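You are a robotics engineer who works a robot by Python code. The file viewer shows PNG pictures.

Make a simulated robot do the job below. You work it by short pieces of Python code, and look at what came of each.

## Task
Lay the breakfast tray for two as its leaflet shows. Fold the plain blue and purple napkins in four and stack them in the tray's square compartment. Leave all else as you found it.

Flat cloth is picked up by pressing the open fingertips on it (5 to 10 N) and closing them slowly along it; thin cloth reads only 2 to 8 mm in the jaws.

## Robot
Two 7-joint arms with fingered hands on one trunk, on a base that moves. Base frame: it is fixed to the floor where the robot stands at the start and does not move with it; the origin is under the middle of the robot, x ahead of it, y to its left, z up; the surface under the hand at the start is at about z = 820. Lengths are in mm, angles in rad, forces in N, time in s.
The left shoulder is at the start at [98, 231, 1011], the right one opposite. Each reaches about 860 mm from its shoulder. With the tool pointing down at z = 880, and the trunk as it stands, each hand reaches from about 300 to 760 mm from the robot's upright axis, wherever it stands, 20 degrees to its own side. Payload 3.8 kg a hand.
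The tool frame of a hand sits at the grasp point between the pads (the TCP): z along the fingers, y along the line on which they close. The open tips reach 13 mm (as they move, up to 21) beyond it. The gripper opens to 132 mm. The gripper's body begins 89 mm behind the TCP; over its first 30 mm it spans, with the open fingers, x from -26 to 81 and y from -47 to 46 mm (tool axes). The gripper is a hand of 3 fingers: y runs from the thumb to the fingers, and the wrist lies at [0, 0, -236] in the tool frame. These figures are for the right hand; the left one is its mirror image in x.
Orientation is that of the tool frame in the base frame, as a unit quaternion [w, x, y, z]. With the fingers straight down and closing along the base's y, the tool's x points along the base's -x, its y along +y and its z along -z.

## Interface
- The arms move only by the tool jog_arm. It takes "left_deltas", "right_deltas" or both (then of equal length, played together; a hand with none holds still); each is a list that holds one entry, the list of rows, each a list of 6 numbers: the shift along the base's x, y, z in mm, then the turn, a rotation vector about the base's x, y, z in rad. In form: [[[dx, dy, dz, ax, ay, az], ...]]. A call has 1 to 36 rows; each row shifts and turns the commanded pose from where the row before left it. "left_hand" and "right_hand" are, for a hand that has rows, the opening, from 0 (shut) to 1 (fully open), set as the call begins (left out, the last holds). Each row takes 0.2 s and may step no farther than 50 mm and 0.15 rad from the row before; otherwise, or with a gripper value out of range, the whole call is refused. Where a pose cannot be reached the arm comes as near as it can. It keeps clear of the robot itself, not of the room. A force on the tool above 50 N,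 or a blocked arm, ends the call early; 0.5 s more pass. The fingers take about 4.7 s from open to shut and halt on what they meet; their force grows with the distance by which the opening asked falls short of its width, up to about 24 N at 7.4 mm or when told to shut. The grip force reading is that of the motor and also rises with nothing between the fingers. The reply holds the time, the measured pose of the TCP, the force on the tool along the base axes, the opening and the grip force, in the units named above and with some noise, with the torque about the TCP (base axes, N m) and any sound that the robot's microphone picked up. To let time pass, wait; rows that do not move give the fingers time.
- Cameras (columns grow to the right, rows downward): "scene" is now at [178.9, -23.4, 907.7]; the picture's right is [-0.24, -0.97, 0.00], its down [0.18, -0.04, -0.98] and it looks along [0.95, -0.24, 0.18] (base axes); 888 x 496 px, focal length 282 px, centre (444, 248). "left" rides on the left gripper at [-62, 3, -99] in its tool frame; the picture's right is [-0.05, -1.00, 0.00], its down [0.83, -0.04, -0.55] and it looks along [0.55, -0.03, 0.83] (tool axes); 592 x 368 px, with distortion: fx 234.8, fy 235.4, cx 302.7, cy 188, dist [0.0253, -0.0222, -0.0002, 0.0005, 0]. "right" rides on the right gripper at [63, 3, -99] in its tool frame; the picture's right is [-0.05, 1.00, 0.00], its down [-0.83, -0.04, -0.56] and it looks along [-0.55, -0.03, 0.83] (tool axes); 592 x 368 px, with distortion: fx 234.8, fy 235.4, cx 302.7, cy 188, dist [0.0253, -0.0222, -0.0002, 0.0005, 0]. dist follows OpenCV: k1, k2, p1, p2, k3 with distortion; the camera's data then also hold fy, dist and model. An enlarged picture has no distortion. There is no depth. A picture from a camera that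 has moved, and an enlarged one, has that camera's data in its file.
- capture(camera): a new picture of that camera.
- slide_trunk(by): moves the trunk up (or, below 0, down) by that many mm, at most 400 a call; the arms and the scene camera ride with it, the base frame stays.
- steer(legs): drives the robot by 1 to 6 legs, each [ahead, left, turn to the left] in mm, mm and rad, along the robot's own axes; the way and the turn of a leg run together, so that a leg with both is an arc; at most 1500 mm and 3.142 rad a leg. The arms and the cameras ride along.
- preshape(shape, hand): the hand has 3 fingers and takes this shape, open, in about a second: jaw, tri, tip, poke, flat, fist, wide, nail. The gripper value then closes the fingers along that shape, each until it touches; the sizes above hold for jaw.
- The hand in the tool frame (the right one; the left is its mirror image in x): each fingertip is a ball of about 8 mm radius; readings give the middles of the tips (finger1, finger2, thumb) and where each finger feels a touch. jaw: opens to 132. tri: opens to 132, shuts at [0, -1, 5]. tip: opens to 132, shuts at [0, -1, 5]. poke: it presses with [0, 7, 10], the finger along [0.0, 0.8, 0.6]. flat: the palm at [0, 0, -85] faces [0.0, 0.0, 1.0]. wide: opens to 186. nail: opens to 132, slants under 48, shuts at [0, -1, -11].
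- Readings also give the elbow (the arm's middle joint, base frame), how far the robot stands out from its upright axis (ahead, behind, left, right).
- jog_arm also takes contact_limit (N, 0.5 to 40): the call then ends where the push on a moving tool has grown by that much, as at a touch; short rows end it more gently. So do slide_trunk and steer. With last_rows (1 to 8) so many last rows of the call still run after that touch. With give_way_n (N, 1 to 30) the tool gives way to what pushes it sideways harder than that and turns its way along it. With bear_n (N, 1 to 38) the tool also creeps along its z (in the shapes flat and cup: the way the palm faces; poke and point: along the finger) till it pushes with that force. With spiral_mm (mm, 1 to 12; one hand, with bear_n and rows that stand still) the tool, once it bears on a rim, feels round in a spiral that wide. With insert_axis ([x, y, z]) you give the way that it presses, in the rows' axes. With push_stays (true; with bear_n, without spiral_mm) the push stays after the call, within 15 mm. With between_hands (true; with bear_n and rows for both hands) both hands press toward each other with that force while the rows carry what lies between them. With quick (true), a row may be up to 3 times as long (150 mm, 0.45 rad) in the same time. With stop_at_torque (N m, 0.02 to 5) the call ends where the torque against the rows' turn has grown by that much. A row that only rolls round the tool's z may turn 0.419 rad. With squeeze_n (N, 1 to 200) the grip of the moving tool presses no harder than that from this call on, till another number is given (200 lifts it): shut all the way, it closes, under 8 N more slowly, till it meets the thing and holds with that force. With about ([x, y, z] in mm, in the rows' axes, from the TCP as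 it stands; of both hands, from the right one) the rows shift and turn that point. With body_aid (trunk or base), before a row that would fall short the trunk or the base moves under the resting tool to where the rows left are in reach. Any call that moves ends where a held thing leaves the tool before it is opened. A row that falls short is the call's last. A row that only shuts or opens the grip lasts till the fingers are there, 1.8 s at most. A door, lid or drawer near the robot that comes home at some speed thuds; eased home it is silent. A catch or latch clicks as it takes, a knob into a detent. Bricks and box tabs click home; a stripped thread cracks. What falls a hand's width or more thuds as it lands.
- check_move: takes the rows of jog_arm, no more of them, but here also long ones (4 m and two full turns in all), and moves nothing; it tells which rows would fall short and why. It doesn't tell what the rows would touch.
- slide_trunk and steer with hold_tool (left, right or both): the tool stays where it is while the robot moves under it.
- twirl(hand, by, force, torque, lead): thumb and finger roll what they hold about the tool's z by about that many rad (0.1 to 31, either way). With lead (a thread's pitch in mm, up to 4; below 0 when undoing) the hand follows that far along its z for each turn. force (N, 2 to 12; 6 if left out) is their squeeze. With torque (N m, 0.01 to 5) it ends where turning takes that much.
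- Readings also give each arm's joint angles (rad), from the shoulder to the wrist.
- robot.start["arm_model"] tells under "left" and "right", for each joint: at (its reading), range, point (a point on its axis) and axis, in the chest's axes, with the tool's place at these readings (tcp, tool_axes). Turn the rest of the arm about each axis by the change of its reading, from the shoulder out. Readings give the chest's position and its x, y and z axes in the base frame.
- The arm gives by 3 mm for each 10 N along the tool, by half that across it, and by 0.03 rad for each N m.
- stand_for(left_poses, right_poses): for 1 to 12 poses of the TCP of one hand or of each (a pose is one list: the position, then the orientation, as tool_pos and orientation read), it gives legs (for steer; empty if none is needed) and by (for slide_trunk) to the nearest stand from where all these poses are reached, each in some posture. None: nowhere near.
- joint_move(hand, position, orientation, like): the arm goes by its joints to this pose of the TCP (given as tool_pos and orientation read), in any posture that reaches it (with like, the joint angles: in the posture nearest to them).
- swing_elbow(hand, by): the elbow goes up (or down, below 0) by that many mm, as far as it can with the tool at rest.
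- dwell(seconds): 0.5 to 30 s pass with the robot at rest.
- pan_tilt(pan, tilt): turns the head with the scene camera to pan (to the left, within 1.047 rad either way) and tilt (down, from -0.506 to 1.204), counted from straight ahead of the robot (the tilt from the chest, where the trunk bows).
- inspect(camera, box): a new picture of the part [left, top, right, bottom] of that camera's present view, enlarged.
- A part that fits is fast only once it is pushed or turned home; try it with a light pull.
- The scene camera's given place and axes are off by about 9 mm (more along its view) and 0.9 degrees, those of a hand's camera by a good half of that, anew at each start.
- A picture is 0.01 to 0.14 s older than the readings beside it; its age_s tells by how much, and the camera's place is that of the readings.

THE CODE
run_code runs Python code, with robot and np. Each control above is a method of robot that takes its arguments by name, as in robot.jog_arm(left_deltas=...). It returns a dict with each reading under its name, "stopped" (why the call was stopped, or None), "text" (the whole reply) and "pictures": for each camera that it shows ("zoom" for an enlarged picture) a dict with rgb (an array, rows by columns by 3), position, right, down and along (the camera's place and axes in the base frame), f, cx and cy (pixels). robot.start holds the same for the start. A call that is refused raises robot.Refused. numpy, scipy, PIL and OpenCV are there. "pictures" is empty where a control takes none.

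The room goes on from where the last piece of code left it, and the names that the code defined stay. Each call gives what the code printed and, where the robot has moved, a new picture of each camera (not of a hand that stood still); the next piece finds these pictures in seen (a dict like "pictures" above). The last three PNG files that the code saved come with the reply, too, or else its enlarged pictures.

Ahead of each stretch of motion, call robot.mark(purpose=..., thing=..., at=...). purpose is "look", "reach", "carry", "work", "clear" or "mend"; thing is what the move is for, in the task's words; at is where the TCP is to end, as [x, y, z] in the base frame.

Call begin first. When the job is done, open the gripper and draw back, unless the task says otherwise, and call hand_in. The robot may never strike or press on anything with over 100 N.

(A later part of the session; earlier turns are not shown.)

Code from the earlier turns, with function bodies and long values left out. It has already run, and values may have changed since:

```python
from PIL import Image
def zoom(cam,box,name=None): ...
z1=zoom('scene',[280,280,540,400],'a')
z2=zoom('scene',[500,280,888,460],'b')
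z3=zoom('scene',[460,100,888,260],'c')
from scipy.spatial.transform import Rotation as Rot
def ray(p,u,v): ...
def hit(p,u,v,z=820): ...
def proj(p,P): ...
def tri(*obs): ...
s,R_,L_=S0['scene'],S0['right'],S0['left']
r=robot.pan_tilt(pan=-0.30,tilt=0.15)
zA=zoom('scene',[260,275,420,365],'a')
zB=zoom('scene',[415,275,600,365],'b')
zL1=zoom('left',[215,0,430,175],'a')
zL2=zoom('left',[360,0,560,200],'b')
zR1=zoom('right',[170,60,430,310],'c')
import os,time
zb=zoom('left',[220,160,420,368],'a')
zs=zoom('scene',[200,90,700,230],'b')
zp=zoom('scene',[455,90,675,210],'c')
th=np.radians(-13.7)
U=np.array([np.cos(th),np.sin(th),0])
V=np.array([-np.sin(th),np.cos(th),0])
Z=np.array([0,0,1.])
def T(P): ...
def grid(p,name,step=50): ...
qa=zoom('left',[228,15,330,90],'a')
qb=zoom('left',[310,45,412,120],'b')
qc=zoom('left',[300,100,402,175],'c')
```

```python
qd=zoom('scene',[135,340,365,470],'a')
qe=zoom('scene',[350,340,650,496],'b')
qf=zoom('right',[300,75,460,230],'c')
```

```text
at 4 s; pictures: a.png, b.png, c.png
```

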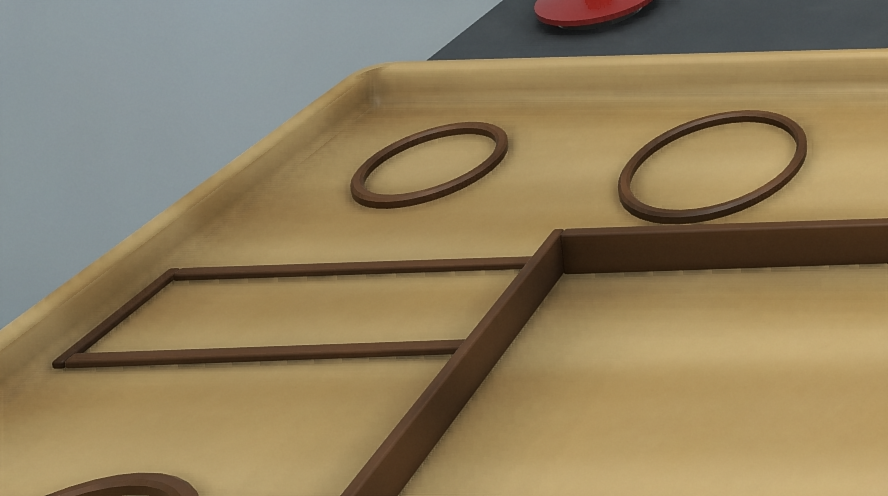

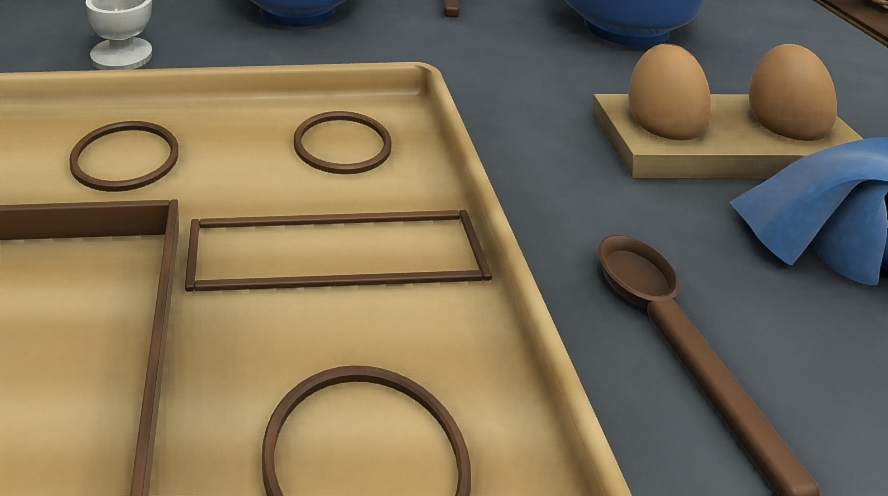

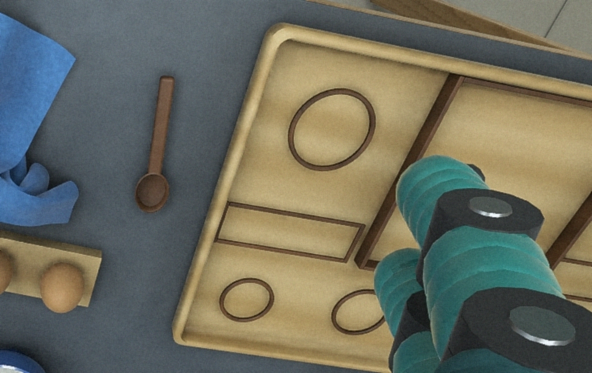

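```python
from scipy.optimize import least_squares, minimize
from scipy.ndimage import map_coordinates, gaussian_filter
def B(u,v=None,z=None):
    if v is None: u,v,z=u
    return u*U+v*V+z*Z
def ringc(p,u,v,z=830,Rr=(22,42),sign=1):
    g=p['rgb'].astype(float)[...,1]; c=hit(p,u,v,z)
    a=np.linspace(0,2*np.pi,90,endpoint=False);D=np.stack([np.cos(a),np.sin(a),0*a],1)
    def cost(x,gg):
        C=np.array([x[0],x[1],z]);o=[]
        for dr in (-4,0,4):
            q=proj(p,C+D*(x[2]+dr));o.append(map_coordinates(gg,[q[:,1]-.5,q[:,0]-.5],order=1,mode='constant',cval=np.nan))
        d=o[1]-(o[0]+o[2])/2
        return sign*np.nansum(d)/len(a)
    g1=gaussian_filter(g,1.5);best=min(((cost([c[0]+dx,c[1]+dy,R],g1),[c[0]+dx,c[1]+dy,R]) for dx in(-3,0,3) for dy in (-3,0,3) for R in np.arange(Rr[0],Rr[1],2.)),key=lambda t:t[0])[1]
    x=minimize(cost,best,args=(g1,),method='Nelder-Mead',options=dict(initial_simplex=np.array(best)+np.vstack([np.zeros(3),np.eye(3)]),xatol=.02,fatol=.01)).x
    q=proj(p,[x[0],x[1],z]);return q[0],q[1],x[2]
OBS=[]  # (cam,shot,pic,name,u,v,sigma)
def ob(cam,shot,p,sg=1.5,**k):
    for n,(u,v) in k.items(): OBS.append((cam,shot,p,n,u,v,sg))
def obr(cam,shot,p,sg=1.0,**k):
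    for n,(u,v) in k.items():
        a,b,R=ringc(p,u,v);print(shot,n,round(a-u,1),round(b-v,1),'R',round(R,1));OBS.append((cam,shot,p,n,a,b,sg))
obr('left','L1',qa,rCL=(250,174),rP=(435,245));obr('left','L1',qb,rJ=(196,152),rCR=(377,200));obr('left','L1',qc,rBR=(314,201));obr('left','L1',zL1,0.6,rBL=(161,236))
obr('scene','s1',qd,rCL=(429,165),rP=(712,166));obr('scene','s1',qe,rJ=(124,155),rCR=(342,142),rBR=(365,450))
obr('right','R1',qf,rBR=(332,129),rCR=(247,299))
obr('left','L0',L_,0.5,rBL=(220,107),rBR=(395,158),rCR=(464,56),rJ=(390,32))
obr('right','R0',R_,0.5,rCR=(377,267))
ob('left','L1',qa,sL_fl=(144,256),sL_nl=(130,321),sL_fr=(344,320),c_fl=(358,324))
ob('left','L1',qb,c_fr=(218,261),sR_fl=(230,265),sR_nl=(211,326),sR_fr=(418,324))
ob('left','L1',qc,sR_nr=(445,110),sp1e=(502,286),sp1c=(543,137))
ob('scene','s1',qd,sL_fl=(174,272),sL_nl=(62,360),c_fl=(559,231))
ob('scene','s1',qe,c_fr=(174,202),sR_fl=(195,221),sR_nl=(190,285),sR_fr=(464,213),sR_nr=(487,274),sp1c=(638,267),eb_fl=(594,95),eb_nl=(634,156))
ob('right','R1',qf,sR_fl=(348,260),sR_nl=(362,226),sR_fr=(217,240),sR_nr=(231,204),sp1e=(167,77),sp1c=(152,192),c_fr=(360,266),eb_fl=(89,306),eb_nl=(101,258))
ob('scene','s0',z1,c_fl=(35,297),c_fr=(484,298),sR_fl=(507,333),sR_nl=(499,358),sR_fr=(843,333),sR_nr=(873,357),rCR=(690,302))
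ob('scene','s0',z2,eb_fl=(171,204),eb_nl=(206,221),sp1c=(214,255),egg1=(231,183),egg2=(336,183))
ob('scene','s1',qe,2.5,egg1=(670,93),egg2=(793,93))
ob('left','L1',zL2,egg1=(241,196),egg2=(277,210),cupB=(352,42),bowlA=(180,34),bowlB=(307,111),sp2c=(261,25),sp2e=(228,86),eb_fl=(228,175))
ob('left','L1',zL1,1.0,cupA=(355,50))
ob('right','R1',zR1,egg1=(270,200),egg2=(225,191),cupA=(442,284),cupB=(211,308),bowlA=(363,302),bowlB=(232,270),jug=(444,344),sp2c=(285,303),sp2e=(302,270))
ob('scene','s1',zA,2,cupA=(721,292),jug=(650,111),pot=(418,139),lid=(168,304))
ob('scene','s1',zB,2,cupB=(666,157),bowlA=(170,201),bowlB=(711,225),sp2c=(408,221),sp2e=(421,308))
ob('scene','s0',z1,2,cupA=(424,207),jug=(383,153),pot=(239,174),lid=(80,224),bowlA=(635,181),sp2c=(815,237))
ob('scene','s0',z2,2,bowlB=(195,137))
for n,o in dict(nTL=[(z3,99,193),(zp,190,138)],nTR=[(z3,302,192),(zp,642,139)],nBL=[(z3,100,289),(zp,178,377)],nBR=[(z3,304,298),(zp,604,405)],
   brL=[(z3,65,184),(zp,115,116)],brR=[(z3,333,181),(zp,717,118)],wallL=[(z3,52,276),(zp,75,289)],shL=[(s,273,174),(zs,31,243)],shR=[(s,478,171),(zs,475,242)]).items():
    ob('scene','s0',o[0][0],1.5,**{n:o[0][1:]});ob('scene','s1',o[1][0],1.5,**{n:o[1][1:]})
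CAL={c:np.zeros(6) for c in('scene','left','right')}
def corr(p,c,sh=None):
    M=np.stack([p['right'],p['down'],p['along']],1)
    M2=M@Rot.from_rotvec(c[:3]).as_matrix();pos=p['position']+M@c[3:]
    if sh is not None: M2=Rot.from_rotvec(sh[:3]).as_matrix()@M2;pos=pos+sh[3:]
    q=dict(p);q.update(position=pos,right=M2[:,0],down=M2[:,1],along=M2[:,2]);return q
LM={};SH={};PRI={}
def BA(verbose=True):
    cams=['scene','left','right'];shots=sorted({(o[0],o[1]) for o in OBS});names=sorted({o[3] for o in OBS})
    names=[n for n in names if len({o[1] for o in OBS if o[3]==n})>1 or n in PRI]
    ob_=[o for o in OBS if o[3] in names]
    for n in names:
        if n not in LM:
            oo=[(o[2],o[4],o[5]) for o in ob_ if o[3]==n]
            LM[n]=tri(*oo)[0] if len({o[1] for o in ob_ if o[3]==n})>1 else hit(*oo[0],z=PRI[n][0])
    x0=np.concatenate([CAL[c] for c in cams]+[SH.get(k,np.zeros(6)) for k in shots]+[LM[n] for n in names])
    groups={}
    for o in ob_: groups.setdefault((o[0],o[1],id(o[2])),[]).append(o)
    def un(x):
        return {c:x[6*i:6*i+6] for i,c in enumerate(cams)},{k:x[18+6*i:24+6*i] for i,k in enumerate(shots)},{n:x[18+6*len(shots)+3*i:21+6*len(shots)+3*i] for i,n in enumerate(names)}
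    def res(x,det=False):
        C,S,L=un(x);r=[];d=[]
        for (c,sh,_),g in groups.items():
            q=corr(g[0][2],C[c],S[(c,sh)]);e=(np.atleast_2d(proj(q,[L[o[3]] for o in g]))-[o[4:6] for o in g])/np.array([o[6] for o in g])[:,None]
            r.append(e.ravel());d+=[(sh,o[3],ee) for o,ee in zip(g,e)]
        if det: return d
        for c in cams: r.append(C[c]/(np.r_[[.009]*3,4,4,8] if c=='scene' else np.r_[[.005]*3,2.5,2.5,4]))
        for k in shots: r.append(S[k]/(np.r_[[.0015]*3,[.7]*3] if k[0]=='scene' else np.r_[[.004]*3,[2]*3]))
        rz=[L[n][2] for n in names if n[0]=='r' or n[:2] in('sL','sR')]
        r.append((np.array(rz)-np.mean(rz))/0.7)
        r.append([(L[n][2]-PRI[n][0])/PRI[n][1] for n in names if n in PRI])
        return np.concatenate(r)
    sc=np.concatenate([np.r_[[.005]*3,[3]*3]]*(3+len(shots))+[np.ones(3)*3]*len(names))
    x=least_squares(res,x0,x_scale=sc,loss='soft_l1',f_scale=2,max_nfev=25).x
    C,S,L=un(x);CAL.update(C);SH.update(S);LM.update(L)
    if verbose:
        for c in cams: print(c,np.degrees(C[c][:3]).round(2).tolist(),C[c][3:])
        for k in shots: print(k,np.degrees(S[k][:3]).round(2).tolist(),S[k][3:])
        print('bad',[(a,b,e.round(1).tolist()) for a,b,e in res(x,True) if np.abs(e).max()>2.2])
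BA()
for n in LM: print(n,T(LM[n]))
```

```text
L1 rCL 0.4 1.6 R 24.9
L1 rP -0.9 2.1 R 34.1
L1 rJ -1.0 1.1 R 27.1
L1 rCR -1.1 1.1 R 25.2
L1 rBR -1.4 0.5 R 33.2
L1 rBL 0.4 1.1 R 32.9
s1 rCL 2.1 1.4 R 23.6
s1 rP 3.4 0.2 R 32.1
s1 rJ 0.5 1.6 R 25.7
s1 rCR 0.4 1.4 R 23.9
s1 rBR -1.7 13.2 R 31.9
R1 rBR -1.1 2.0 R 32.3
R1 rCR -0.6 1.2 R 24.3
L0 rBL 1.7 1.8 R 33.0
L0 rBR -0.2 1.5 R 33.2
L0 rCR -0.2 1.1 R 25.3
L0 rJ -0.2 1.8 R 27.3
R0 rCR 0.2 0.4 R 23.8
scene [0.39, -0.84, 0.31] [ 3.2 -2.3 -6.2]
left [0.05, -0.26, -0.01] [-0.4 -3.2  5.9]
right [-0.19, 0.06, 0.05] [ 0.5 -0.7 -6.9]
('left', 'L0') [0.05, -0.12, 0.01] [ 0.9  0.  -0.9]
('left', 'L1') [0.12, 0.09, -0.05] [ 0.4  0.3 -1.1]
('right', 'R0') [0.07, 0.05, 0.11] [-0.5  1.2 -0.2]
('right', 'R1') [-0.02, -0.18, -0.12] [-0.6 -0.8  1.1]
('scene', 's0') [0.01, 0.05, 0.01] [ 0.2 -0.1 -0.1]
('scene', 's1') [-0.01, -0.06, 0.0] [-0.2 -0.   0.2]
bad []
bowlA [820.1 -26.  869.6]
bowlB [ 775.  -267.4  869.1]
brL [ 825.   -97.7 1288.7]
brR [ 824.7 -421.2 1289.8]
c_fl [566.4 225.1 842. ]
c_fr [564.3  49.8 841.7]
cupA [755.7 101.8 859.1]
cupB [ 895.4 -300.1  859. ]
eb_fl [ 662.4 -193.3  831. ]
eb_nl [ 604.8 -190.1  829.6]
egg1 [ 630.5 -221.8  849.3]
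egg2 [ 626.5 -289.9  849.7]
jug [888.4 151.5 886.9]
lid [785.6 317.3 847.1]
nBL [ 831.2 -135.1 1156.3]
nBR [ 819.5 -367.1 1139.6]
nTL [ 830.9 -139.  1279.8]
nTR [ 837.4 -389.2 1282.5]
pot [908.1 261.8 870.3]
rBL [451.1 300.4 828. ]
rBR [448.  -22.1 827.2]
rCL [631.9 312.1 827.2]
rCR [628.9 -37.3 828. ]
rJ [623.7  81.6 827.5]
rP [624.7 193.3 827.4]
sL_fl [570.7 363.1 828.4]
sL_nl [531.1 363.8 828.5]
sR_fl [567.2  40.8 828.5]
sR_fr [566.6 -88.2 828.4]
sR_nl [528.7  40.9 828.1]
sR_nr [527.7 -87.6 828.4]
shL [ 767.9  411.5 1197.7]
shR [ 759.7  -55.5 1197.6]
sp1c [ 529.9 -156.3  826.7]
sp1e [ 430.8 -166.   821.3]
sp2c [ 896.6 -160.1  826.2]
sp2e [ 798.2 -142.3  822.6]
wallL [ 954.9  -97.  1222.6]
at 4 s; pictures: none, as the robot has not moved
```

```python
AM=robot.start['arm_model']
ST=dict(r)   # last readings
def rv(a,t):
    K=np.array([[0,-a[2],a[1]],[a[2],0,-a[0]],[-a[1],a[0],0]]);return np.eye(3)+np.sin(t)*K+(1-np.cos(t))*K@K
AMn={h:dict(at=np.array(m['at']),rg=np.array(m['range']),pt=np.array(m['point']),ax=np.array([np.array(a)/np.linalg.norm(a) for a in m['axis']]),tcp=np.array(m['tcp']),R=np.array(m['tool_axes']).T) for h,m in AM.items()}
def chest(st): return np.array(st['chest position']),np.array(st['chest axes']).T
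def fk(h,q,ch):
    m=AMn[h];R=ch[1].copy();t=ch[0].copy();pts=[];axs=[]
    for i in range(7):
        pts.append(R@m['pt'][i]+t);axs.append(R@m['ax'][i])
        Ri=rv(m['ax'][i],q[i]-m['at'][i]);t=t+R@(m['pt'][i]-Ri@m['pt'][i]);R=R@Ri
    return R@m['tcp']+t,R@m['R'],np.array(pts),np.array(axs)
def q2R(q): return Rot.from_quat([q[1],q[2],q[3],q[0]]).as_matrix()
def R2q(R): x=Rot.from_matrix(R).as_quat();return [float(x[3]),float(x[0]),float(x[1]),float(x[2])]
for h in('left','right'):
    p,R,pts,_=fk(h,ST[h+'_joint angles'],chest(ST));print(p,ST[h+'_tool_pos'],np.round(R2q(R),3).tolist(),ST[h+'_orientation'],pts[3],ST[h+'_elbow']);print(pts)
def ik(h,P,R,ch,q0,qn=None,it=80,k0=0.15):
    m=AMn[h];q=np.array(q0,float);lo,hi=m['rg'][:,0]+.02,m['rg'][:,1]-.02
    for i in range(it):
        p,Rc,pts,axs=fk(h,q,ch)
        e=np.r_[(P-p)/300,Rot.from_matrix(R@Rc.T).as_rotvec()]
        J=np.vstack([np.cross(axs,p-pts).T/300,axs.T])
        Jp=J.T@np.linalg.inv(J@J.T+1e-3*np.eye(6));dq=Jp@e
        if qn is not None and i<it-15: dq+=k0*(np.eye(7)-Jp@J)@(qn-q)
        n=np.abs(dq).max()
        if n>.3: dq*=.3/n
        q=np.clip(q+dq,lo,hi)
        if qn is None and n<1e-4: break
    p,Rc,pts,axs=fk(h,q,ch)
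    return q,np.linalg.norm(P-p),np.linalg.norm(Rot.from_matrix(R@Rc.T).as_rotvec()),pts
def ori(h,yaw=0,tilt=0,lean=None):
    """camera on the far side at yaw 0 (deg, table frame); fingers lean by tilt toward heading 'lean' (default yaw)"""
    sg=1 if h=='right' else -1
    R=np.stack([sg*U,-sg*V,-Z],1)
    R=rv(Z,np.radians(yaw))@R
    l=yaw if lean is None else lean
    return rv(rv(Z,np.radians(l))@V,-np.radians(tilt))@R
def chest_at(u0,v0,yaw=0,x=-15.4,z=1181.7,pit=0.134):
    Rz=rv(Z,th+np.radians(yaw));return B(u0,v0,0)+Rz@np.array([x,0,z]),Rz@rv(np.array([0,1.,0]),pit)
rng=np.random.default_rng(0)
for h,P,R in[('left',B(760,250,900),ori('left',0,30)),('right',B(760,-250,900),ori('right',0,30))]:
    ch=chest_at(150,0);seen_=[]
    for k in range(14):
        m=AMn[h];q,e,er,pts=ik(h,P,R,ch,rng.uniform(m['rg'][:,0],m['rg'][:,1]),qn=m['rg'].mean(1))
        if e<2 and er<.02 and not any(np.abs(q-x).max()<.2 for x in seen_): seen_.append(q);print(h,q.round(2).tolist(),'elbow',T(pts[3]),'wrist',T(pts[5]))
```

```text
[ 403.6   52.7 1511.1] [403.4, 52.7, 1511.5] [0.192, 0.004, 0.981, -0.001] [0.194, 0.004, 0.981, -0.002] [ 153.1  150.5 1497.6] [152.9, 151.0, 1498.0]
[[   4.3  173.8 1179. ]
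 [  14.3  230.9 1216.4]
 [  49.2  211.3 1304.5]
 [ 153.1  150.5 1497.6]
 [ 192.9  127.6 1586.1]
 [ 314.4   53.5 1730.1]
 [ 335.1   53.4 1679.1]]
[ 315.9 -303.  1180.1] [316.0, -302.6, 1180.0] [0.003, 0.006, 1.0, -0.002] [0.003, 0.005, 1.0, -0.002] [  58.6 -457.1 1415.8] [59.1, -457.0, 1416.1]
[[   4.3 -174.  1179. ]
 [   4.9 -243.  1179. ]
 [  12.9 -310.2 1248.1]
 [  58.6 -457.1 1415.8]
 [ 149.  -417.8 1431. ]
 [ 314.4 -302.  1416.4]
 [ 314.8 -302.2 1361.4]]
left [1.28, 1.04, -1.22, 1.6, -2.11, 1.08, -0.6] elbow [ 421.3  446.2 1153.3] wrist [ 641.8  249.9 1104.8]
left [0.83, 0.03, 0.31, 1.58, -0.08, -1.71, 1.47] elbow [389.6 223.4 945.9] wrist [ 641.7  250.  1104.7]
left [0.91, -0.15, 0.56, 1.59, 2.84, 1.67, -1.88] elbow [393.4 166.5 960.6] wrist [ 641.8  250.  1104.8]
right [0.91, -0.15, 0.56, 1.59, 2.84, 1.67, -1.88] elbow [ 393.4 -166.6  960.7] wrist [ 641.8 -250.1 1104.7]
right [0.86, -0.07, 0.43, 1.59, -0.19, -1.69, 1.37] elbow [ 391.1 -194.4  951.2] wrist [ 641.7 -250.  1104.6]
right [1.28, 1.04, -1.22, 1.6, -2.11, 1.08, -0.6] elbow [ 421.3 -446.1 1153.4] wrist [ 641.8 -250.  1104.7]
at 4 s; pictures: none, as the robot has not moved
```

```python
def C(p,cam,shot=None): return corr(p,CAL[cam],SH.get((cam,shot)))
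def prof(p,X,pts):
    # radius and height of outline points of a body of revolution on the vertical axis through X
    o=p['position'];n=np.r_[(X-o)[:2],0];n/=np.linalg.norm(n);sd=np.cross(n,Z);out=[]
    for u,v in pts:
        o,d=ray(p,u,v);t=((X-o)@n)/(d@n);Q=o+t*d;out.append((round(float((Q-X)@sd),1),round(float(Q[2]),1)))
    return out
a=C(zA,'scene','s1');b=C(zB,'scene','s1');c0=C(z1,'scene','s0');e0=C(z2,'scene','s0')
print('cupA',prof(a,LM['cupA'],[(659,298),(783,286),(667,400),(782,386),(667,408),(702,372),(746,368),(664,332),(779,322)]))
print('pot',prof(a,LM['pot'],[(348,149),(486,132),(355,259),(493,241)]),prof(c0,LM['pot'],[(197,176),(281,175),(194,245),(278,245)]))
print('jug',prof(a,LM['jug'],[(590,108),(702,106),(598,140),(699,135),(592,205),(709,200),(602,264),(704,255),(734,175)]),prof(c0,LM['jug'],[(347,153),(415,153),(350,178),(412,178),(342,215),(433,185),(346,245)]))
print('lid',prof(a,LM['lid'],[(78,372),(261,333),(142,312),(193,304),(146,341),(194,334)]),prof(c0,LM['lid'],[(64,226),(94,226),(64,248),(92,248)]))
print('bowlA',prof(b,LM['bowlA'],[(55,206),(286,204),(62,240),(279,240),(75,272),(266,270),(110,313),(230,311)]),prof(c0,LM['bowlA'],[(551,182),(719,182),(556,205),(714,205),(563,230),(707,231),(582,249),(688,249)]))
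print('egg1',prof(e0,LM['egg1'],[(197,186),(267,192),(226,141),(204,155),(253,157),(203,208),(263,210)]))
print('egg2',prof(e0,LM['egg2'],[(300,186),(373,184),(329,141)]))
q=C(qc,'left','L1');print('spoon',[T(hit(q,*x,z=824)) for x in[(494,285),(511,288),(525,166),(542,168),(548,107),(520,140),(567,130)]])
q=C(qa,'left','L1');print('ring',[T(hit(q,*x,z=827)) for x in[(205,175),(213,175),(288,175),(296,175),(376,245),(384,245),(486,245),(494,245)]])
q=C(zL1,'left','L1');print('tray',[T(hit(q,*x,z=838)) for x in [(151,46),(471,153),(399,358),(98,267)]]);print('comp',[T(hit(q,*x,z=842)) for x in [(229,171),(347,207),(310,325),(199,291)]])
q=C(zL2,'left','L1');print('board',[T(hit(q,*x,z=830)) for x in [(228,175),(293,201),(278,233),(212,207)]],'table',[T(hit(q,*x,z=818)) for x in [(421,41),(320,3),(297,320),(0,281),(225,355)]])
```

```text
cupA [(-22.4, 858.8), (22.8, 859.1), (-21.0, 818.8), (21.3, 819.6), (-21.2, 815.6), (-7.9, 828.4), (8.2, 828.2), (-21.1, 845.5), (20.9, 845.1)]
pot [(-29.6, 869.6), (30.0, 869.8), (-29.9, 817.1), (30.3, 816.2)] [(-29.8, 869.5), (29.5, 869.1), (-28.7, 820.9), (30.0, 818.6)]
jug [(-25.7, 891.0), (23.3, 887.9), (-22.9, 875.9), (21.5, 874.4), (-26.8, 845.9), (24.9, 843.1), (-23.7, 817.6), (21.7, 817.0), (36.5, 854.0)] [(-26.0, 886.2), (22.6, 885.8), (-23.2, 868.7), (20.9, 868.1), (-27.8, 843.2), (36.1, 863.0), (-24.2, 822.6)]
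lid [(-31.2, 827.4), (31.1, 827.7), (-8.7, 845.9), (8.5, 845.1), (-8.3, 834.1), (7.9, 832.9)] [(-9.0, 846.3), (7.6, 845.6), (-7.9, 833.4), (7.6, 832.5)]
bowlA [(-54.9, 867.0), (54.9, 868.0), (-51.9, 850.0), (51.7, 850.1), (-45.9, 834.0), (45.6, 835.1), (-29.3, 813.2), (28.5, 814.4)] [(-54.8, 869.3), (54.3, 869.5), (-51.6, 854.7), (50.6, 855.1), (-47.0, 839.1), (45.6, 839.0), (-34.8, 827.4), (33.2, 827.8)]
egg1 [(-21.2, 846.0), (20.1, 844.7), (-0.7, 876.6), (-15.0, 866.8), (14.3, 866.7), (-18.8, 831.7), (16.6, 833.2)]
egg2 [(-21.2, 846.1), (19.2, 850.4), (-1.4, 876.7)]
spoon [array([ 429.7, -159.4,  824. ]), array([ 430.9, -171.3,  824. ]), array([ 509.4, -152. ,  824. ]), array([ 511.3, -163.4,  824. ]), array([ 549.1, -153.3,  824. ]), array([ 524.2, -142.9,  824. ]), array([ 538.9, -170.7,  824. ])]
ring [array([624.8, 338.8, 827. ]), array([626.2, 334.1, 827. ]), array([639. , 290.4, 827. ]), array([640.3, 285.7, 827. ]), array([616.1, 228.3, 827. ]), array([617.5, 223.6, 827. ]), array([635.1, 163.1, 827. ]), array([636.5, 158.3, 827. ])]
tray [array([691.2, 372.5, 838. ]), array([ 687. , -102.8,  838. ]), array([ 377.1, -100.5,  838. ]), array([382.8, 378.7, 838. ])]
comp [array([565.3, 226.3, 842. ]), array([565.9,  47.6, 842. ]), array([387.8,  49.1, 842. ]), array([390.3, 224.9, 842. ])]
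board [array([ 661.4, -195.6,  830. ]), array([ 653.2, -324.7,  830. ]), array([ 594.6, -320.8,  830. ]), array([ 603.2, -188.2,  830. ])] table [array([ 957.1, -437.9,  818. ]), array([ 959.7, -247.6,  818. ]), array([ 458.5, -428.2,  818. ]), array([373.2, 140.3, 818. ]), array([ 356.6, -319.8,  818. ])]
at 4 s; pictures: none, as the robot has not moved
```

```python
zj=zoom('right',[345,255,445,315],'a')
zj2=zoom('scene',[310,275,420,335],'b')
zc=zoom('left',[395,110,495,190],'c')
```

```text
at 4 s; pictures: a.png, b.png, c.png
```

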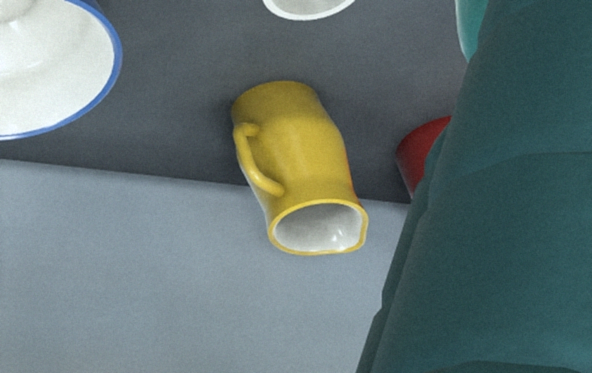

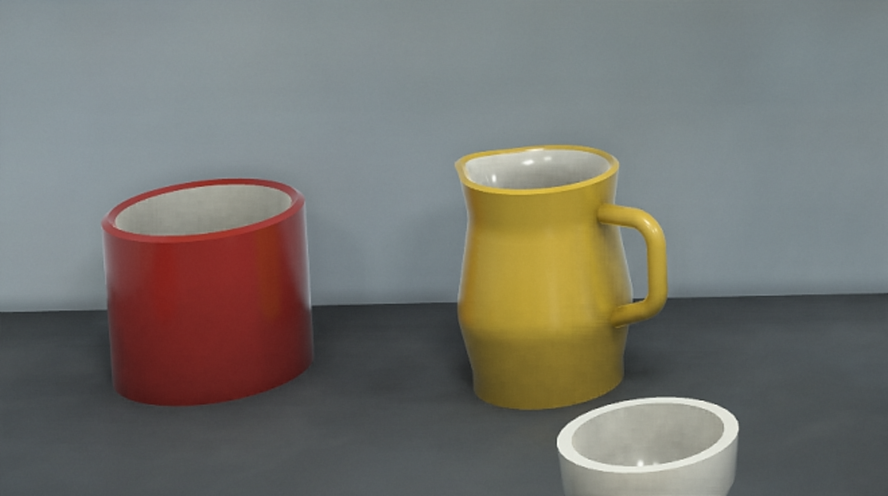

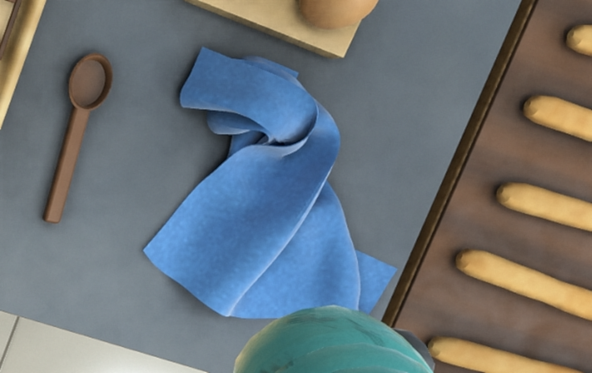

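```python
j1=C(zj,'right','R1');j2=C(zj2,'scene','s1')
for n,a,b in[('top',(317,226),(540,169)),('hroot',(280,191),(606,213)),('hmid',(246,160),(657,268)),('hlow',(252,130),(618,316))]:
    X,e=tri((j1,*a),(j2,*b));print(n,T(X),e)
QN=np.array([0.9,1.0,-0.9,1.7,-1.6,1.3,-0.6])
def test(u0,v0,poses,**k):
    ch=chest_at(u0,v0,**k)
    for n,h,P,R in poses:
        q,e,er,pts=ik(h,B(P),R,ch,QN,qn=QN);print(f'{n:8s}',h[0],round(e),round(er,2),q.round(2).tolist(),'elb',T(pts[3]).round(),'wr',T(pts[5]).round())
poses=[('cupA','left',(756,102,852),ori('left',0,20)),('rCL','left',(632,312,860),ori('left',0,20)),
('pot','left',(908,262,852),ori('left',0,35)),('rP','left',(625,193,860),ori('left',0,35)),
('jug','right',(888,151,855),ori('right',40,35)),('rJ','right',(624,82,865),ori('right',65,35)),
('jug','left',(888,151,855),ori('left',-60,35,-30)),('rJ','left',(624,82,865),ori('left',-35,35,-5)),
('cupB','right',(895,-300,852),ori('right',0,35)),('rCR','right',(629,-37,860),ori('right',20,35)),
('lid','left',(786,317,843),ori('left',0,15)),('egg','right',(630,-222,852),ori('right',90,0)),('eggL','right',(632,312,885),ori('right',60,0)),('egg','left',(630,-222,852),ori('left',-90,0)),
('bowlA','left',(820,-26,860),ori('left',-15,25)),('rBL','left',(451,300,868),ori('left',0,25)),('bowlB','right',(775,-267,860),ori('right',0,15)),('rBR','right',(448,-22,868),ori('right',30,15)),
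('sp2','left',(850,-151,822),ori('left',-10,15,-30)),('sp2','right',(850,-151,822),ori('right',-10,15)),('slotL','left',(550,300,830),ori('left',-90,0)),('sp1','right',(480,-160,822),ori('right',6,0)),('slotR','right',(548,-20,830),ori('right',-90,0))]
test(160,20,poses)
print(robot.stand_for(left_poses=[list(B(P))+R2q(R) for n,h,P,R in poses[:4]],right_poses=[list(B(P))+R2q(R) for n,h,P,R in poses[8:10]])['text'])
```

```text
top [890.4 152.7 886.6] [0.1, 0.1]
hroot [879.4 131.6 876.4] [0.8, 0.8]
hmid [878.6 117.6 860.1] [2.2, 2.2]
hlow [880.7 128.9 842.3] [0.1, 0.1]
cupA     l 0 0.0 [1.31, 0.56, -1.16, 1.32, -2.15, 1.32, -0.54] elb [ 488.  334. 1101.] wr [ 675.  102. 1074.]
rCL      l 0 0.0 [0.89, 1.23, -0.92, 1.99, -2.11, 1.27, -0.59] elb [ 349.  530. 1118.] wr [ 551.  312. 1082.]
pot      l 0 0.0 [1.33, 0.57, -1.14, 0.68, -2.04, 0.82, -1.09] elb [ 489.  335. 1107.] wr [ 772.  262. 1046.]
rP       l 0 0.0 [0.88, 0.94, -1.0, 2.17, -2.62, 1.46, -0.25] elb [ 386.  473. 1051.] wr [ 489.  193. 1054.]
jug      r 80 0.04 [1.52, -0.14, -1.17, 0.05, -1.62, 0.74, -1.89] elb [ 458.  -63. 1107.] wr [ 724.   42. 1019.]
rJ       r 0 0.0 [1.17, 0.61, -1.15, 1.76, -2.09, 0.99, -1.35] elb [ 466. -322. 1065.] wr [ 567.  -41. 1059.]
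jug      l 0 0.0 [1.33, 0.5, -1.05, 0.7, -1.79, 0.82, -2.23] elb [ 492.  314. 1100.] wr [ 771.  219. 1049.]
rJ       l 0 0.0 [1.16, 0.71, -1.25, 2.06, -2.58, 1.51, -0.61] elb [ 457.  391. 1072.] wr [ 489.   94. 1059.]
cupB     r 0 0.0 [1.25, 0.72, -1.08, 0.76, -1.98, 0.81, -1.21] elb [ 470. -347. 1105.] wr [ 759. -300. 1046.]
rCR      r 0 0.0 [1.01, 0.74, -1.1, 2.06, -2.57, 1.36, -0.47] elb [ 430. -373. 1043.] wr [ 502.  -83. 1054.]
lid      l 0 0.0 [1.21, 0.86, -1.06, 1.13, -1.91, 1.22, -1.06] elb [ 450.  428. 1112.] wr [ 725.  317. 1071.]
egg      r 0 0.0 [1.16, 1.03, -1.11, 1.69, -1.77, 1.46, -2.26] elb [ 421. -432. 1126.] wr [ 630. -222. 1088.]
eggL     r 103 0.14 [1.74, -0.27, -1.17, 0.35, -1.81, 1.45, -1.55] elb [ 436.  -12. 1159.] wr [ 632.  212. 1130.]
egg      l 61 0.08 [1.67, -0.27, -1.19, 0.35, -1.82, 1.42, -2.13] elb [ 435.   56. 1139.] wr [ 632. -164. 1094.]
bowlA    l 0 0.0 [1.51, 0.15, -1.21, 0.64, -2.02, 1.06, -0.97] elb [ 494.  186. 1121.] wr [ 723.   -0. 1074.]
rBL      l 77 0.18 [0.41, 1.51, -0.76, 2.49, -2.48, 1.3, -0.18] elb [ 242.  577. 1148.] wr [ 388.  331. 1063.]
bowlB    r 0 0.0 [1.21, 0.9, -1.04, 1.23, -1.92, 1.27, -0.99] elb [ 446. -397. 1119.] wr [ 714. -267. 1088.]
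rBR      r 0 0.0 [1.1, 0.66, -1.2, 2.39, -2.24, 1.7, -0.29] elb [ 450. -343. 1050.] wr [ 395.  -53. 1096.]
sp2      l 124 0.06 [1.56, -0.24, -1.23, 0.05, -1.83, 1.05, -1.13] elb [ 440.   74. 1110.] wr [ 694.  -61. 1026.]
sp2      r 1 0.0 [1.47, 0.24, -1.15, 0.19, -1.86, 1.11, -1.13] elb [ 499. -177. 1119.] wr [ 788. -141. 1050.]
slotL    l 0 0.0 [0.99, 1.23, -1.1, 1.99, -1.82, 1.37, -2.17] elb [ 363.  524. 1132.] wr [ 550.  300. 1066.]
sp1      r 0 0.0 [0.93, 1.0, -1.07, 2.22, -1.99, 1.56, -0.33] elb [ 388. -444. 1073.] wr [ 480. -160. 1058.]
slotR    r 0 0.0 [1.02, 0.47, -0.94, 1.8, -2.13, 1.81, 1.3] elb [ 445. -295. 1011.] wr [ 548.  -20. 1066.]
legs: [[150.0, -75.0, 0.0]]
by: -200.0
at 4 s; pictures: scene
```

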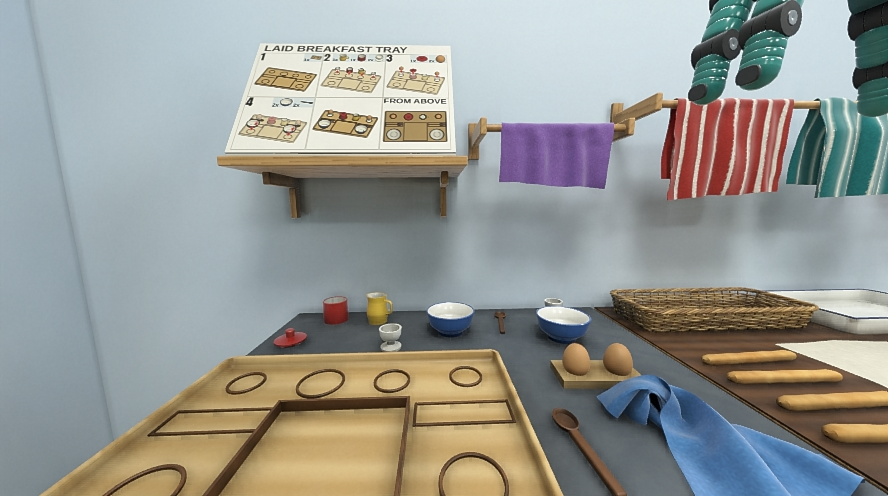

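```python
for z in (0,100,300,500,700,820,1000):
    print(z,hit(zb,243,47,z),hit(zb,240,90,z),hit(zb,240,135,z),'|',hit(L_,286,181,z),hit(L_,286,235,z))
Image.fromarray(L_['rgb'][130:368,150:480]).resize((990,714),Image.LANCZOS).save('a.png')
zb2=zoom('left',[255,170,365,290],'b')
zb3=zoom('right',[150,0,592,140],'c')
```

```text
0 [102.8  90.    0. ] [-72.1  96.5   0. ] [-262.8   91.     0. ] | [-154.1  113.1    0. ] [-617.6  108.3    0. ]
100 [122.6  87.9 100. ] [-41.6  94.1 100. ] [-220.6   88.8  100. ] | [-91.2 108.4 100. ] [-517.2  104.1  100. ]
300 [162.   83.7 300. ] [ 19.4  89.1 300. ] [-136.1   84.5  300. ] | [ 34.6  99.2 300. ] [-316.4   95.6  300. ]
500 [201.5  79.6 500. ] [ 80.3  84.1 500. ] [-51.7  80.3 500. ] | [160.4  89.9 500. ] [-115.6   87.1  500. ]
700 [241.   75.4 700. ] [141.3  79.1 700. ] [ 32.7  76.  700. ] | [286.2  80.7 700. ] [ 85.3  78.6 700. ]
820 [264.7  72.9 820. ] [177.9  76.2 820. ] [ 83.3  73.4 820. ] | [361.7  75.1 820. ] [205.8  73.5 820. ]
1000 [ 300.2   69.2 1000. ] [ 232.8   71.7 1000. ] [ 159.3   69.5 1000. ] | [ 474.9   66.8 1000. ] [ 386.5   65.9 1000. ]
at 4 s; pictures: a.png, b.png, c.png
```

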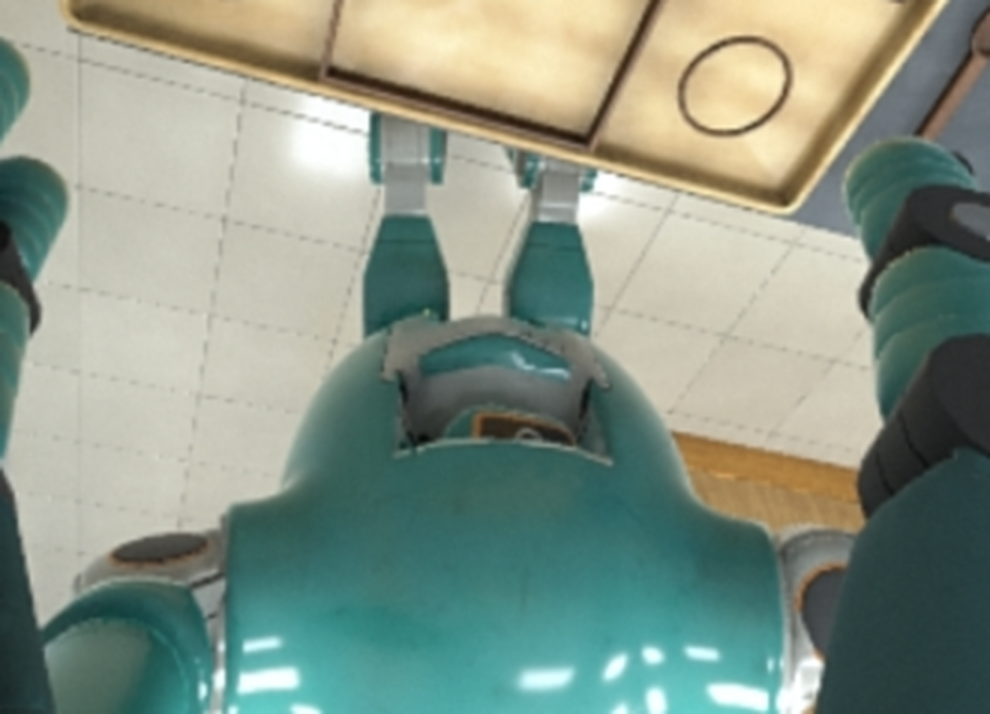

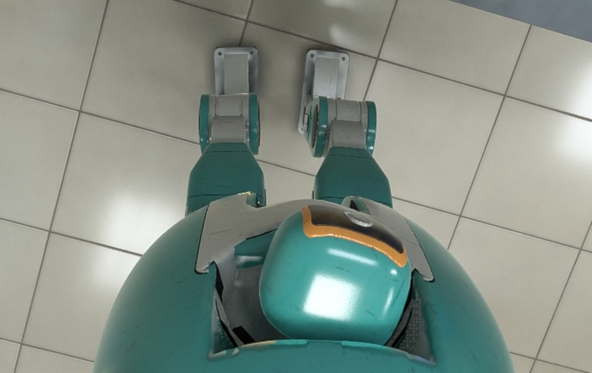

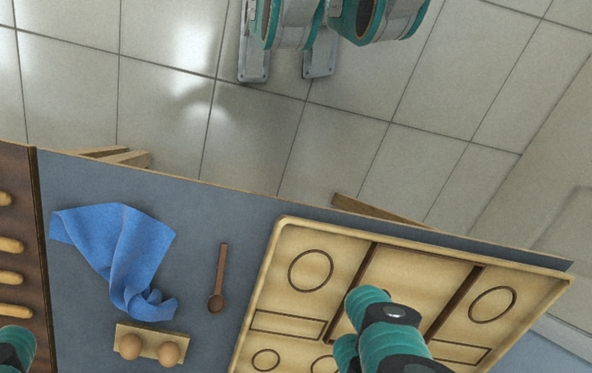

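```python
def upd(r,show=('left','right')):
    global ST
    ST.update({k:v for k,v in r.items() if k!='pictures'})
    s_=f"t={r['time']} stop={r['stopped']}"
    for h in show:
        s_+=f"\n {h} T{T(ST[h+'_tool_pos'])} F{T(ST[h+'_force'])} gap {ST[h+'_finger_gap']} gf {ST[h+'_finger_force']} q {np.round(ST[h+'_joint angles'],2).tolist()} elb{T(ST[h+'_elbow']).round()}"
    known=set(r.keys())
    ex=[l for l in r['text'].split('\n') if l.split(':')[0] not in robot.start]
    if ex: s_+='\n  '+' | '.join(ex)
    print(s_);return r
def pose(h): return np.array(ST[h+'_tool_pos'],float),q2R(ST[h+'_orientation'])
ch=chest(ST)
tg={'left':(np.array([485,130,960.]),ori('left',13.7,22)),'right':(np.array([505,-270,970.]),ori('right',13.7,33))}
QT={}
for h,(P,R) in tg.items():
    q,e,er,pts=ik(h,P,R,ch,QN,qn=QN);QT[h]=q;print(h,e,er,q.round(2).tolist(),pts[3])
    q0=np.array(ST[h+'_joint angles'])
    for t in np.linspace(0,1,7): print('   ',fk(h,q0+(q-q0)*t,ch)[0],fk(h,q0+(q-q0)*t,ch)[2][3])
```

```text
left 1.1718571004216928e-13 3.087138148452999e-16 [1.28, 0.89, -0.99, 1.99, -2.06, 1.62, -0.28] [ 295.9  408.6 1137.6]
    [ 403.6   52.7 1511.1] [ 153.1  150.5 1497.6]
    [ 481.3   96.1 1356.4] [ 227.   182.2 1457. ]
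    [ 505.4  128.1 1212.2] [ 284.1  220.7 1401.1]
    [ 502.6  143.9 1094.7] [ 320.8  264.6 1335.1]
    [ 492.3  142.9 1010. ] [ 334.9  312.1 1264.9]
    [485.4 133.1 963.8] [ 326.1  361.  1197. ]
    [485. 130. 960.] [ 295.9  408.6 1137.6]
right 1.3923737144427707e-13 3.380113461051278e-16 [1.0, 1.27, -0.8, 2.12, -2.16, 1.35, -0.5] [ 198.3 -509.7 1150. ]
    [ 315.9 -303.  1180.1] [  58.6 -457.1 1415.8]
    [ 473.8 -402.6 1224.7] [  42.  -500.  1372.6]
    [ 546.3 -404.  1308. ] [  42.9 -532.2 1320.6]
    [ 535.3 -304.4 1310.8] [  62.  -550.7 1266.3]
    [ 482.3 -204.5 1192.2] [  97.4 -553.5 1216.2]
    [ 457.8 -200.6 1032. ] [ 144.8 -539.7 1176.1]
    [ 505. -270.  970.] [ 198.3 -509.7 1150. ]
at 4 s; pictures: none, as the robot has not moved
```

```python
robot.mark(purpose='reach',thing='egg cup',at=[485,130,960])
h='left';r=upd(robot.joint_move(hand=h,position=tg[h][0].tolist(),orientation=R2q(tg[h][1]),like=QT[h].tolist()))
robot.mark(purpose='reach',thing='egg cup',at=[505,-270,970])
h='right';r=upd(robot.joint_move(hand=h,position=tg[h][0].tolist(),orientation=R2q(tg[h][1]),like=QT[h].tolist()))
print(ST['chest position'],ST['stands out'])
```

```text
t=8.1 stop=None
 left T[440.3 241.  960.6] F[-2.  -1.8  0.8] gap 132.0 gf 0.1 q [1.29, 0.89, -1.0, 2.0, -2.06, 1.62, -0.28] elb[ 191.  468. 1140.]
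 right T[ 378.2 -219.4 1180.4] F[-0.2  0.   0.1] gap 132.0 gf 0.0 q [0.03, 2.38, 0.47, 1.96, 2.4, -1.5, -0.95] elb[ 165. -430. 1416.]
t=14.8 stop=None
 left T[440.5 241.2 960. ] F[-2.2 -1.9  0.4] gap 132.0 gf 0.1 q [1.29, 0.89, -1.0, 1.99, -2.06, 1.61, -0.28] elb[ 191.  468. 1140.]
 right T[ 554.6 -143.   970. ] F[ 0.  -0.2  0.3] gap 132.0 gf 0.0 q [1.0, 1.28, -0.82, 2.12, -2.16, 1.34, -0.5] elb[ 313. -448. 1152.]
[-15.8, -0.0, 1182.0] [530.0, 280.0, 480.0, 580.0]
at 15 s; pictures: scene, right, left
```

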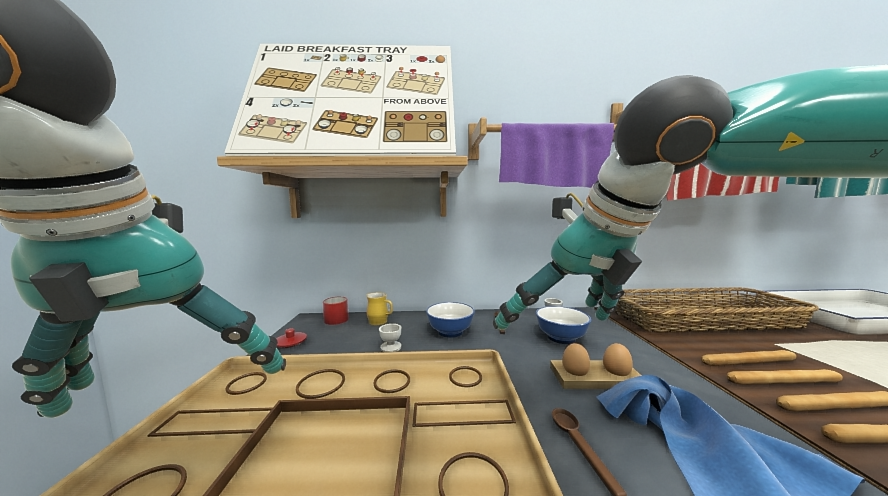

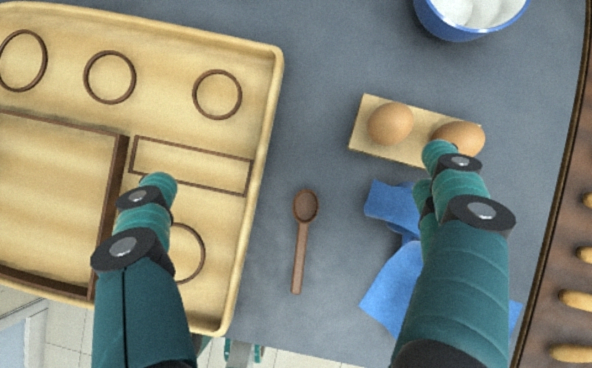

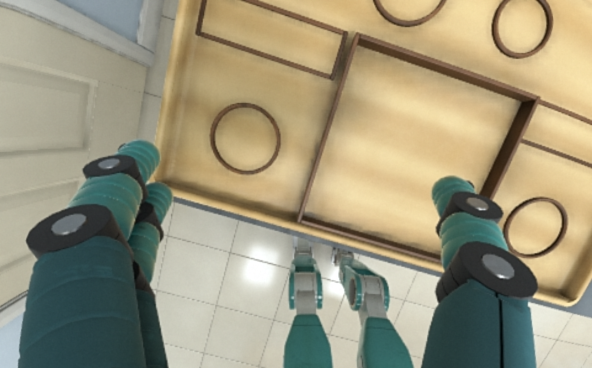

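```python
def zat(cam,P,w=100,name=None,pic=None):
    p=C(pic or robot.capture(camera=cam)['pictures'][cam],cam);u,v=proj(p,P);H,W=p['rgb'].shape[:2];hh=w*H/W
    u=min(max(u,w/2),W-w/2);v=min(max(v,hh/2),H-hh/2)
    return zoom(cam,[int(u-w/2),int(v-hh/2),int(u+w/2),int(v+hh/2)],name)
RR=dict(rCL=24.5,rCR=24.5,rP=33.3,rJ=26.6,rBL=32.6,rBR=32.6)
def ringfit(p,cam,n,z=None,shot=None,skip=None):
    q=C(p,cam,shot);c=LM[n].copy();c[2]=(z or c[2])-1.5
    g=p['rgb'].astype(float);w=g[...,0]+0*g[...,1]
    ok=(g[...,0]>g[...,1]*1.02).astype(float)
    a=np.linspace(0,2*np.pi,120,endpoint=False);D=np.stack([np.cos(a),np.sin(a),0*a],1);w=gaussian_filter(w,1.2)
    def cost(x):
        o=[];m=1
        for dr in(-4.5,0,4.5):
            uv=proj(q,[x[0],x[1],c[2]]+D*(x[2]+dr));cc=[uv[:,1]-.5,uv[:,0]-.5]
            o.append(map_coordinates(w,cc,order=1,mode='constant',cval=np.nan));m=m*map_coordinates(ok,cc,order=0,mode='constant')
        return np.nansum(m*(o[1]-(o[0]+o[2])/2))/len(a)
    best=min(([c[0]+dx,c[1]+dy,RR[n]] for dx in np.arange(-8,9,2.) for dy in np.arange(-8,9,2.)),key=cost)
    x=minimize(cost,best,method='Nelder-Mead',options=dict(initial_simplex=np.array(best)+np.vstack([np.zeros(3),np.eye(3)]),xatol=.02,fatol=.01)).x
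    X=np.array([x[0],x[1],c[2]]);return proj(q,X),X,x[2],cost(x)
def addring(cam,shot,names,w=130,pic=None):
    for n in names:
        p=zat(cam,LM[n],w,pic=pic);uv,X,R,c=ringfit(p,cam,n);print(shot,n,'off',T(X-LM[n])[:2],'R',round(R,1),'score',round(c))
        if c<-20: OBS.append((cam,shot,p,n,uv[0],uv[1],1.5))
addring('left','L2',['rBL','rJ','rBR','rP']);addring('right','R2',['rJ','rCR','rP'])
ra=zoom('right',[110,110,330,310],'a');rb=zoom('right',[330,70,510,190],'b');la=zoom('left',[180,0,400,140],'c')
```

```text
L2 rBL off [-4.2  1.6] R 33.1 score -64
L2 rJ off [-3.3 -2.8] R 26.9 score -90
L2 rBR off [-4.1 -5.6] R 33.0 score -78
L2 rP off [-4.5 -0.1] R 33.6 score -32
R2 rJ off [ 0.8 -8.1] R 27.3 score 0
R2 rCR off [ 5.2 10.6] R 26.2 score -73
R2 rP off [-5.5 -7.3] R 32.7 score -1
at 15 s; pictures: a.png, b.png, c.png
```

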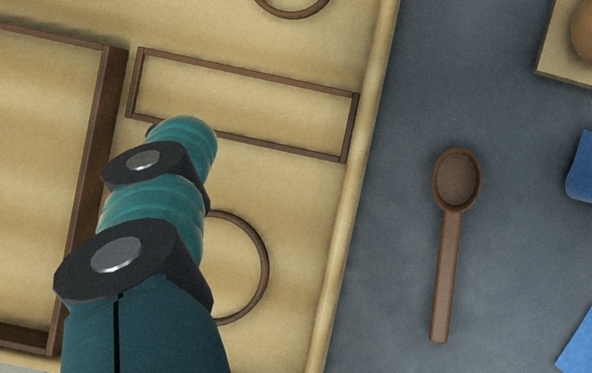

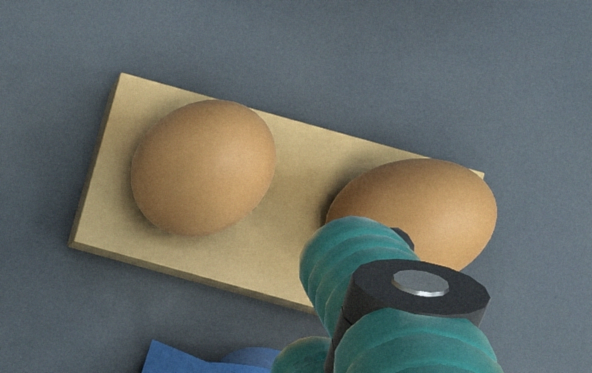

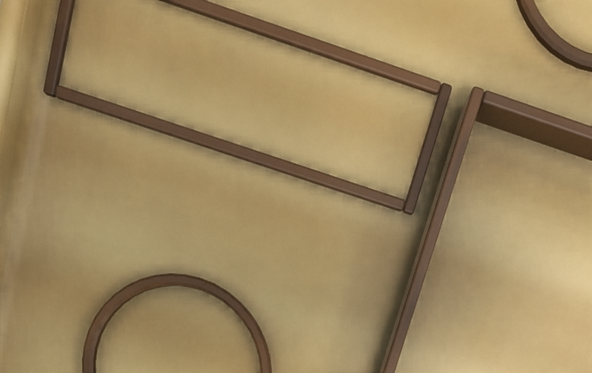

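```python
OBS[:]=[o for o in OBS if o[1] not in('L2','R2')]
def ringfit(p,cam,n,shot=None,srch=14):
    q=C(p,cam,shot);c=LM[n].copy()
    g=p['rgb'].astype(float);w=g[...,0]
    ok=(g[...,0]>g[...,1]*0.98).astype(float)
    a=np.linspace(0,2*np.pi,120,endpoint=False);D=np.stack([np.cos(a),np.sin(a),0*a],1);w=gaussian_filter(w,1.2)
    def cost(x):
        o=[];m=1
        for dr in(-4.5,0,4.5):
            uv=proj(q,[x[0],x[1],c[2]]+D*(x[2]+dr));cc=[uv[:,1]-.5,uv[:,0]-.5]
            o.append(map_coordinates(w,cc,order=1,mode='constant',cval=np.nan));m=m*map_coordinates(ok,cc,order=0,mode='constant')
        return np.nansum(m*(o[1]-(o[0]+o[2])/2))/len(a)
    gs=np.arange(-srch,srch+1,2.)
    best=min(([c[0]+dx,c[1]+dy,RR[n]] for dx in gs for dy in gs),key=cost)
    x=minimize(cost,best,method='Nelder-Mead',options=dict(initial_simplex=np.array(best)+np.vstack([np.zeros(3),np.eye(3)]),xatol=.02,fatol=.01)).x
    X=np.array([x[0],x[1],c[2]]);return proj(q,X),X,x[2],cost(x)
addring('left','L2',['rBL','rJ','rBR','rP']);addring('right','R2',['rJ','rCR','rP'])
ob('right','R2',ra,sR_fl=(141,50),sR_nl=(129,116),sR_fr=(356,95),sR_nr=(343,160),sp1c=(456,179),sp1e=(439,341),eb_nl=(535,70),c_fr=(108,47))
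ob('right','R2',rb,eb_fl=(121,73),eb_nl=(68,244))
ob('right','R2',rb,4,egg1=(203,167))
ob('left','L2',la,2,sL_nl=(51,90),sL_fr=(446,89),c_fl=(478,92))
BA()
for n in LM: print(n,T(LM[n]))
```

```text
L2 rBL off [-4.1  1.2] R 32.9 score -62
L2 rJ off [-4.4 -1.7] R 26.8 score -81
L2 rBR off [-4.  -3.9] R 32.8 score -80
L2 rP off [-5.6  0.3] R 33.3 score -30
R2 rJ off [ 5.6 16.7] R 28.0 score -78
R2 rCR off [5.1 9.9] R 26.0 score -70
R2 rP off [-3.4 -8.7] R 34.5 score -1
scene [0.27, -0.99, 0.35] [ 1.5 -3.9 -5. ]
left [0.16, -0.53, -0.07] [-0.  -4.7  4.9]
right [-0.36, 0.52, -0.1] [ 1.  -0.4 -2.5]
('left', 'L0') [0.06, -0.02, -0.01] [0.2 0.6 0.2]
('left', 'L1') [0.08, 0.26, 0.01] [ 0.2 -0.4 -1.3]
('left', 'L2') [0.13, -0.39, -0.03] [ 1.7 -0.1 -0.5]
('right', 'R0') [0.06, 0.0, 0.08] [-0.2  1.   0.1]
('right', 'R1') [0.01, -0.13, -0.34] [-1.4 -0.5  1.1]
('right', 'R2') [-0.36, 0.08, 0.35] [-0.4 -0.3 -1.3]
('scene', 's0') [0.0, 0.03, 0.01] [ 0.3  0.  -0. ]
('scene', 's1') [0.0, -0.04, 0.01] [-0.3 -0.   0.2]
bad []
bowlA [819.2 -22.4 870.3]
bowlB [ 773.9 -262.7  869.9]
brL [ 823.4  -94.  1287.4]
brR [ 822.6 -414.6 1287.6]
c_fl [565.9 227.7 843.2]
c_fr [564.   52.6 843.1]
cupA [755.2 104.9 859.9]
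cupB [ 894.1 -295.   859.5]
eb_fl [ 660.7 -189.   832.6]
eb_nl [ 600.3 -183.9  832.7]
egg1 [ 629.5 -217.6  850.7]
egg2 [ 625.8 -285.3  851. ]
jug [887.  154.8 887.6]
lid [784.4 320.2 848. ]
nBL [ 829.6 -131.  1155.8]
nBR [ 817.7 -361.3 1138.8]
nTL [ 829.2 -135.  1278.4]
nTR [ 835.3 -382.9 1280.5]
pot [906.4 264.9 871. ]
rBL [451.9 303.8 829.3]
rBR [448.7 -19.5 828.3]
rCL [631.4 314.8 828.3]
rCR [629.2 -34.5 828.8]
rJ [623.2  84.2 829.2]
rP [623.9 196.  828.5]
sL_fl [570.3 365.7 829.6]
sL_nl [530.7 366.5 829.8]
sR_fl [566.8  43.6 829.9]
sR_fr [566.4 -85.  829.7]
sR_nl [528.1  43.6 829.7]
sR_nr [527.7 -84.6 829.8]
shL [ 767.7  413.9 1198.1]
shR [ 758.6  -52.2 1197.1]
sp1c [ 529.8 -152.8  828.3]
sp1e [ 431.2 -162.4  823.5]
sp2c [ 895.2 -155.7  826.9]
sp2e [ 797.2 -138.2  823.4]
wallL [ 952.5  -92.9 1221.4]
sL_fr [569.2 237.7 829.4]
at 15 s; pictures: 068_zoom.png, 070_zoom.png, 072_zoom.png
```

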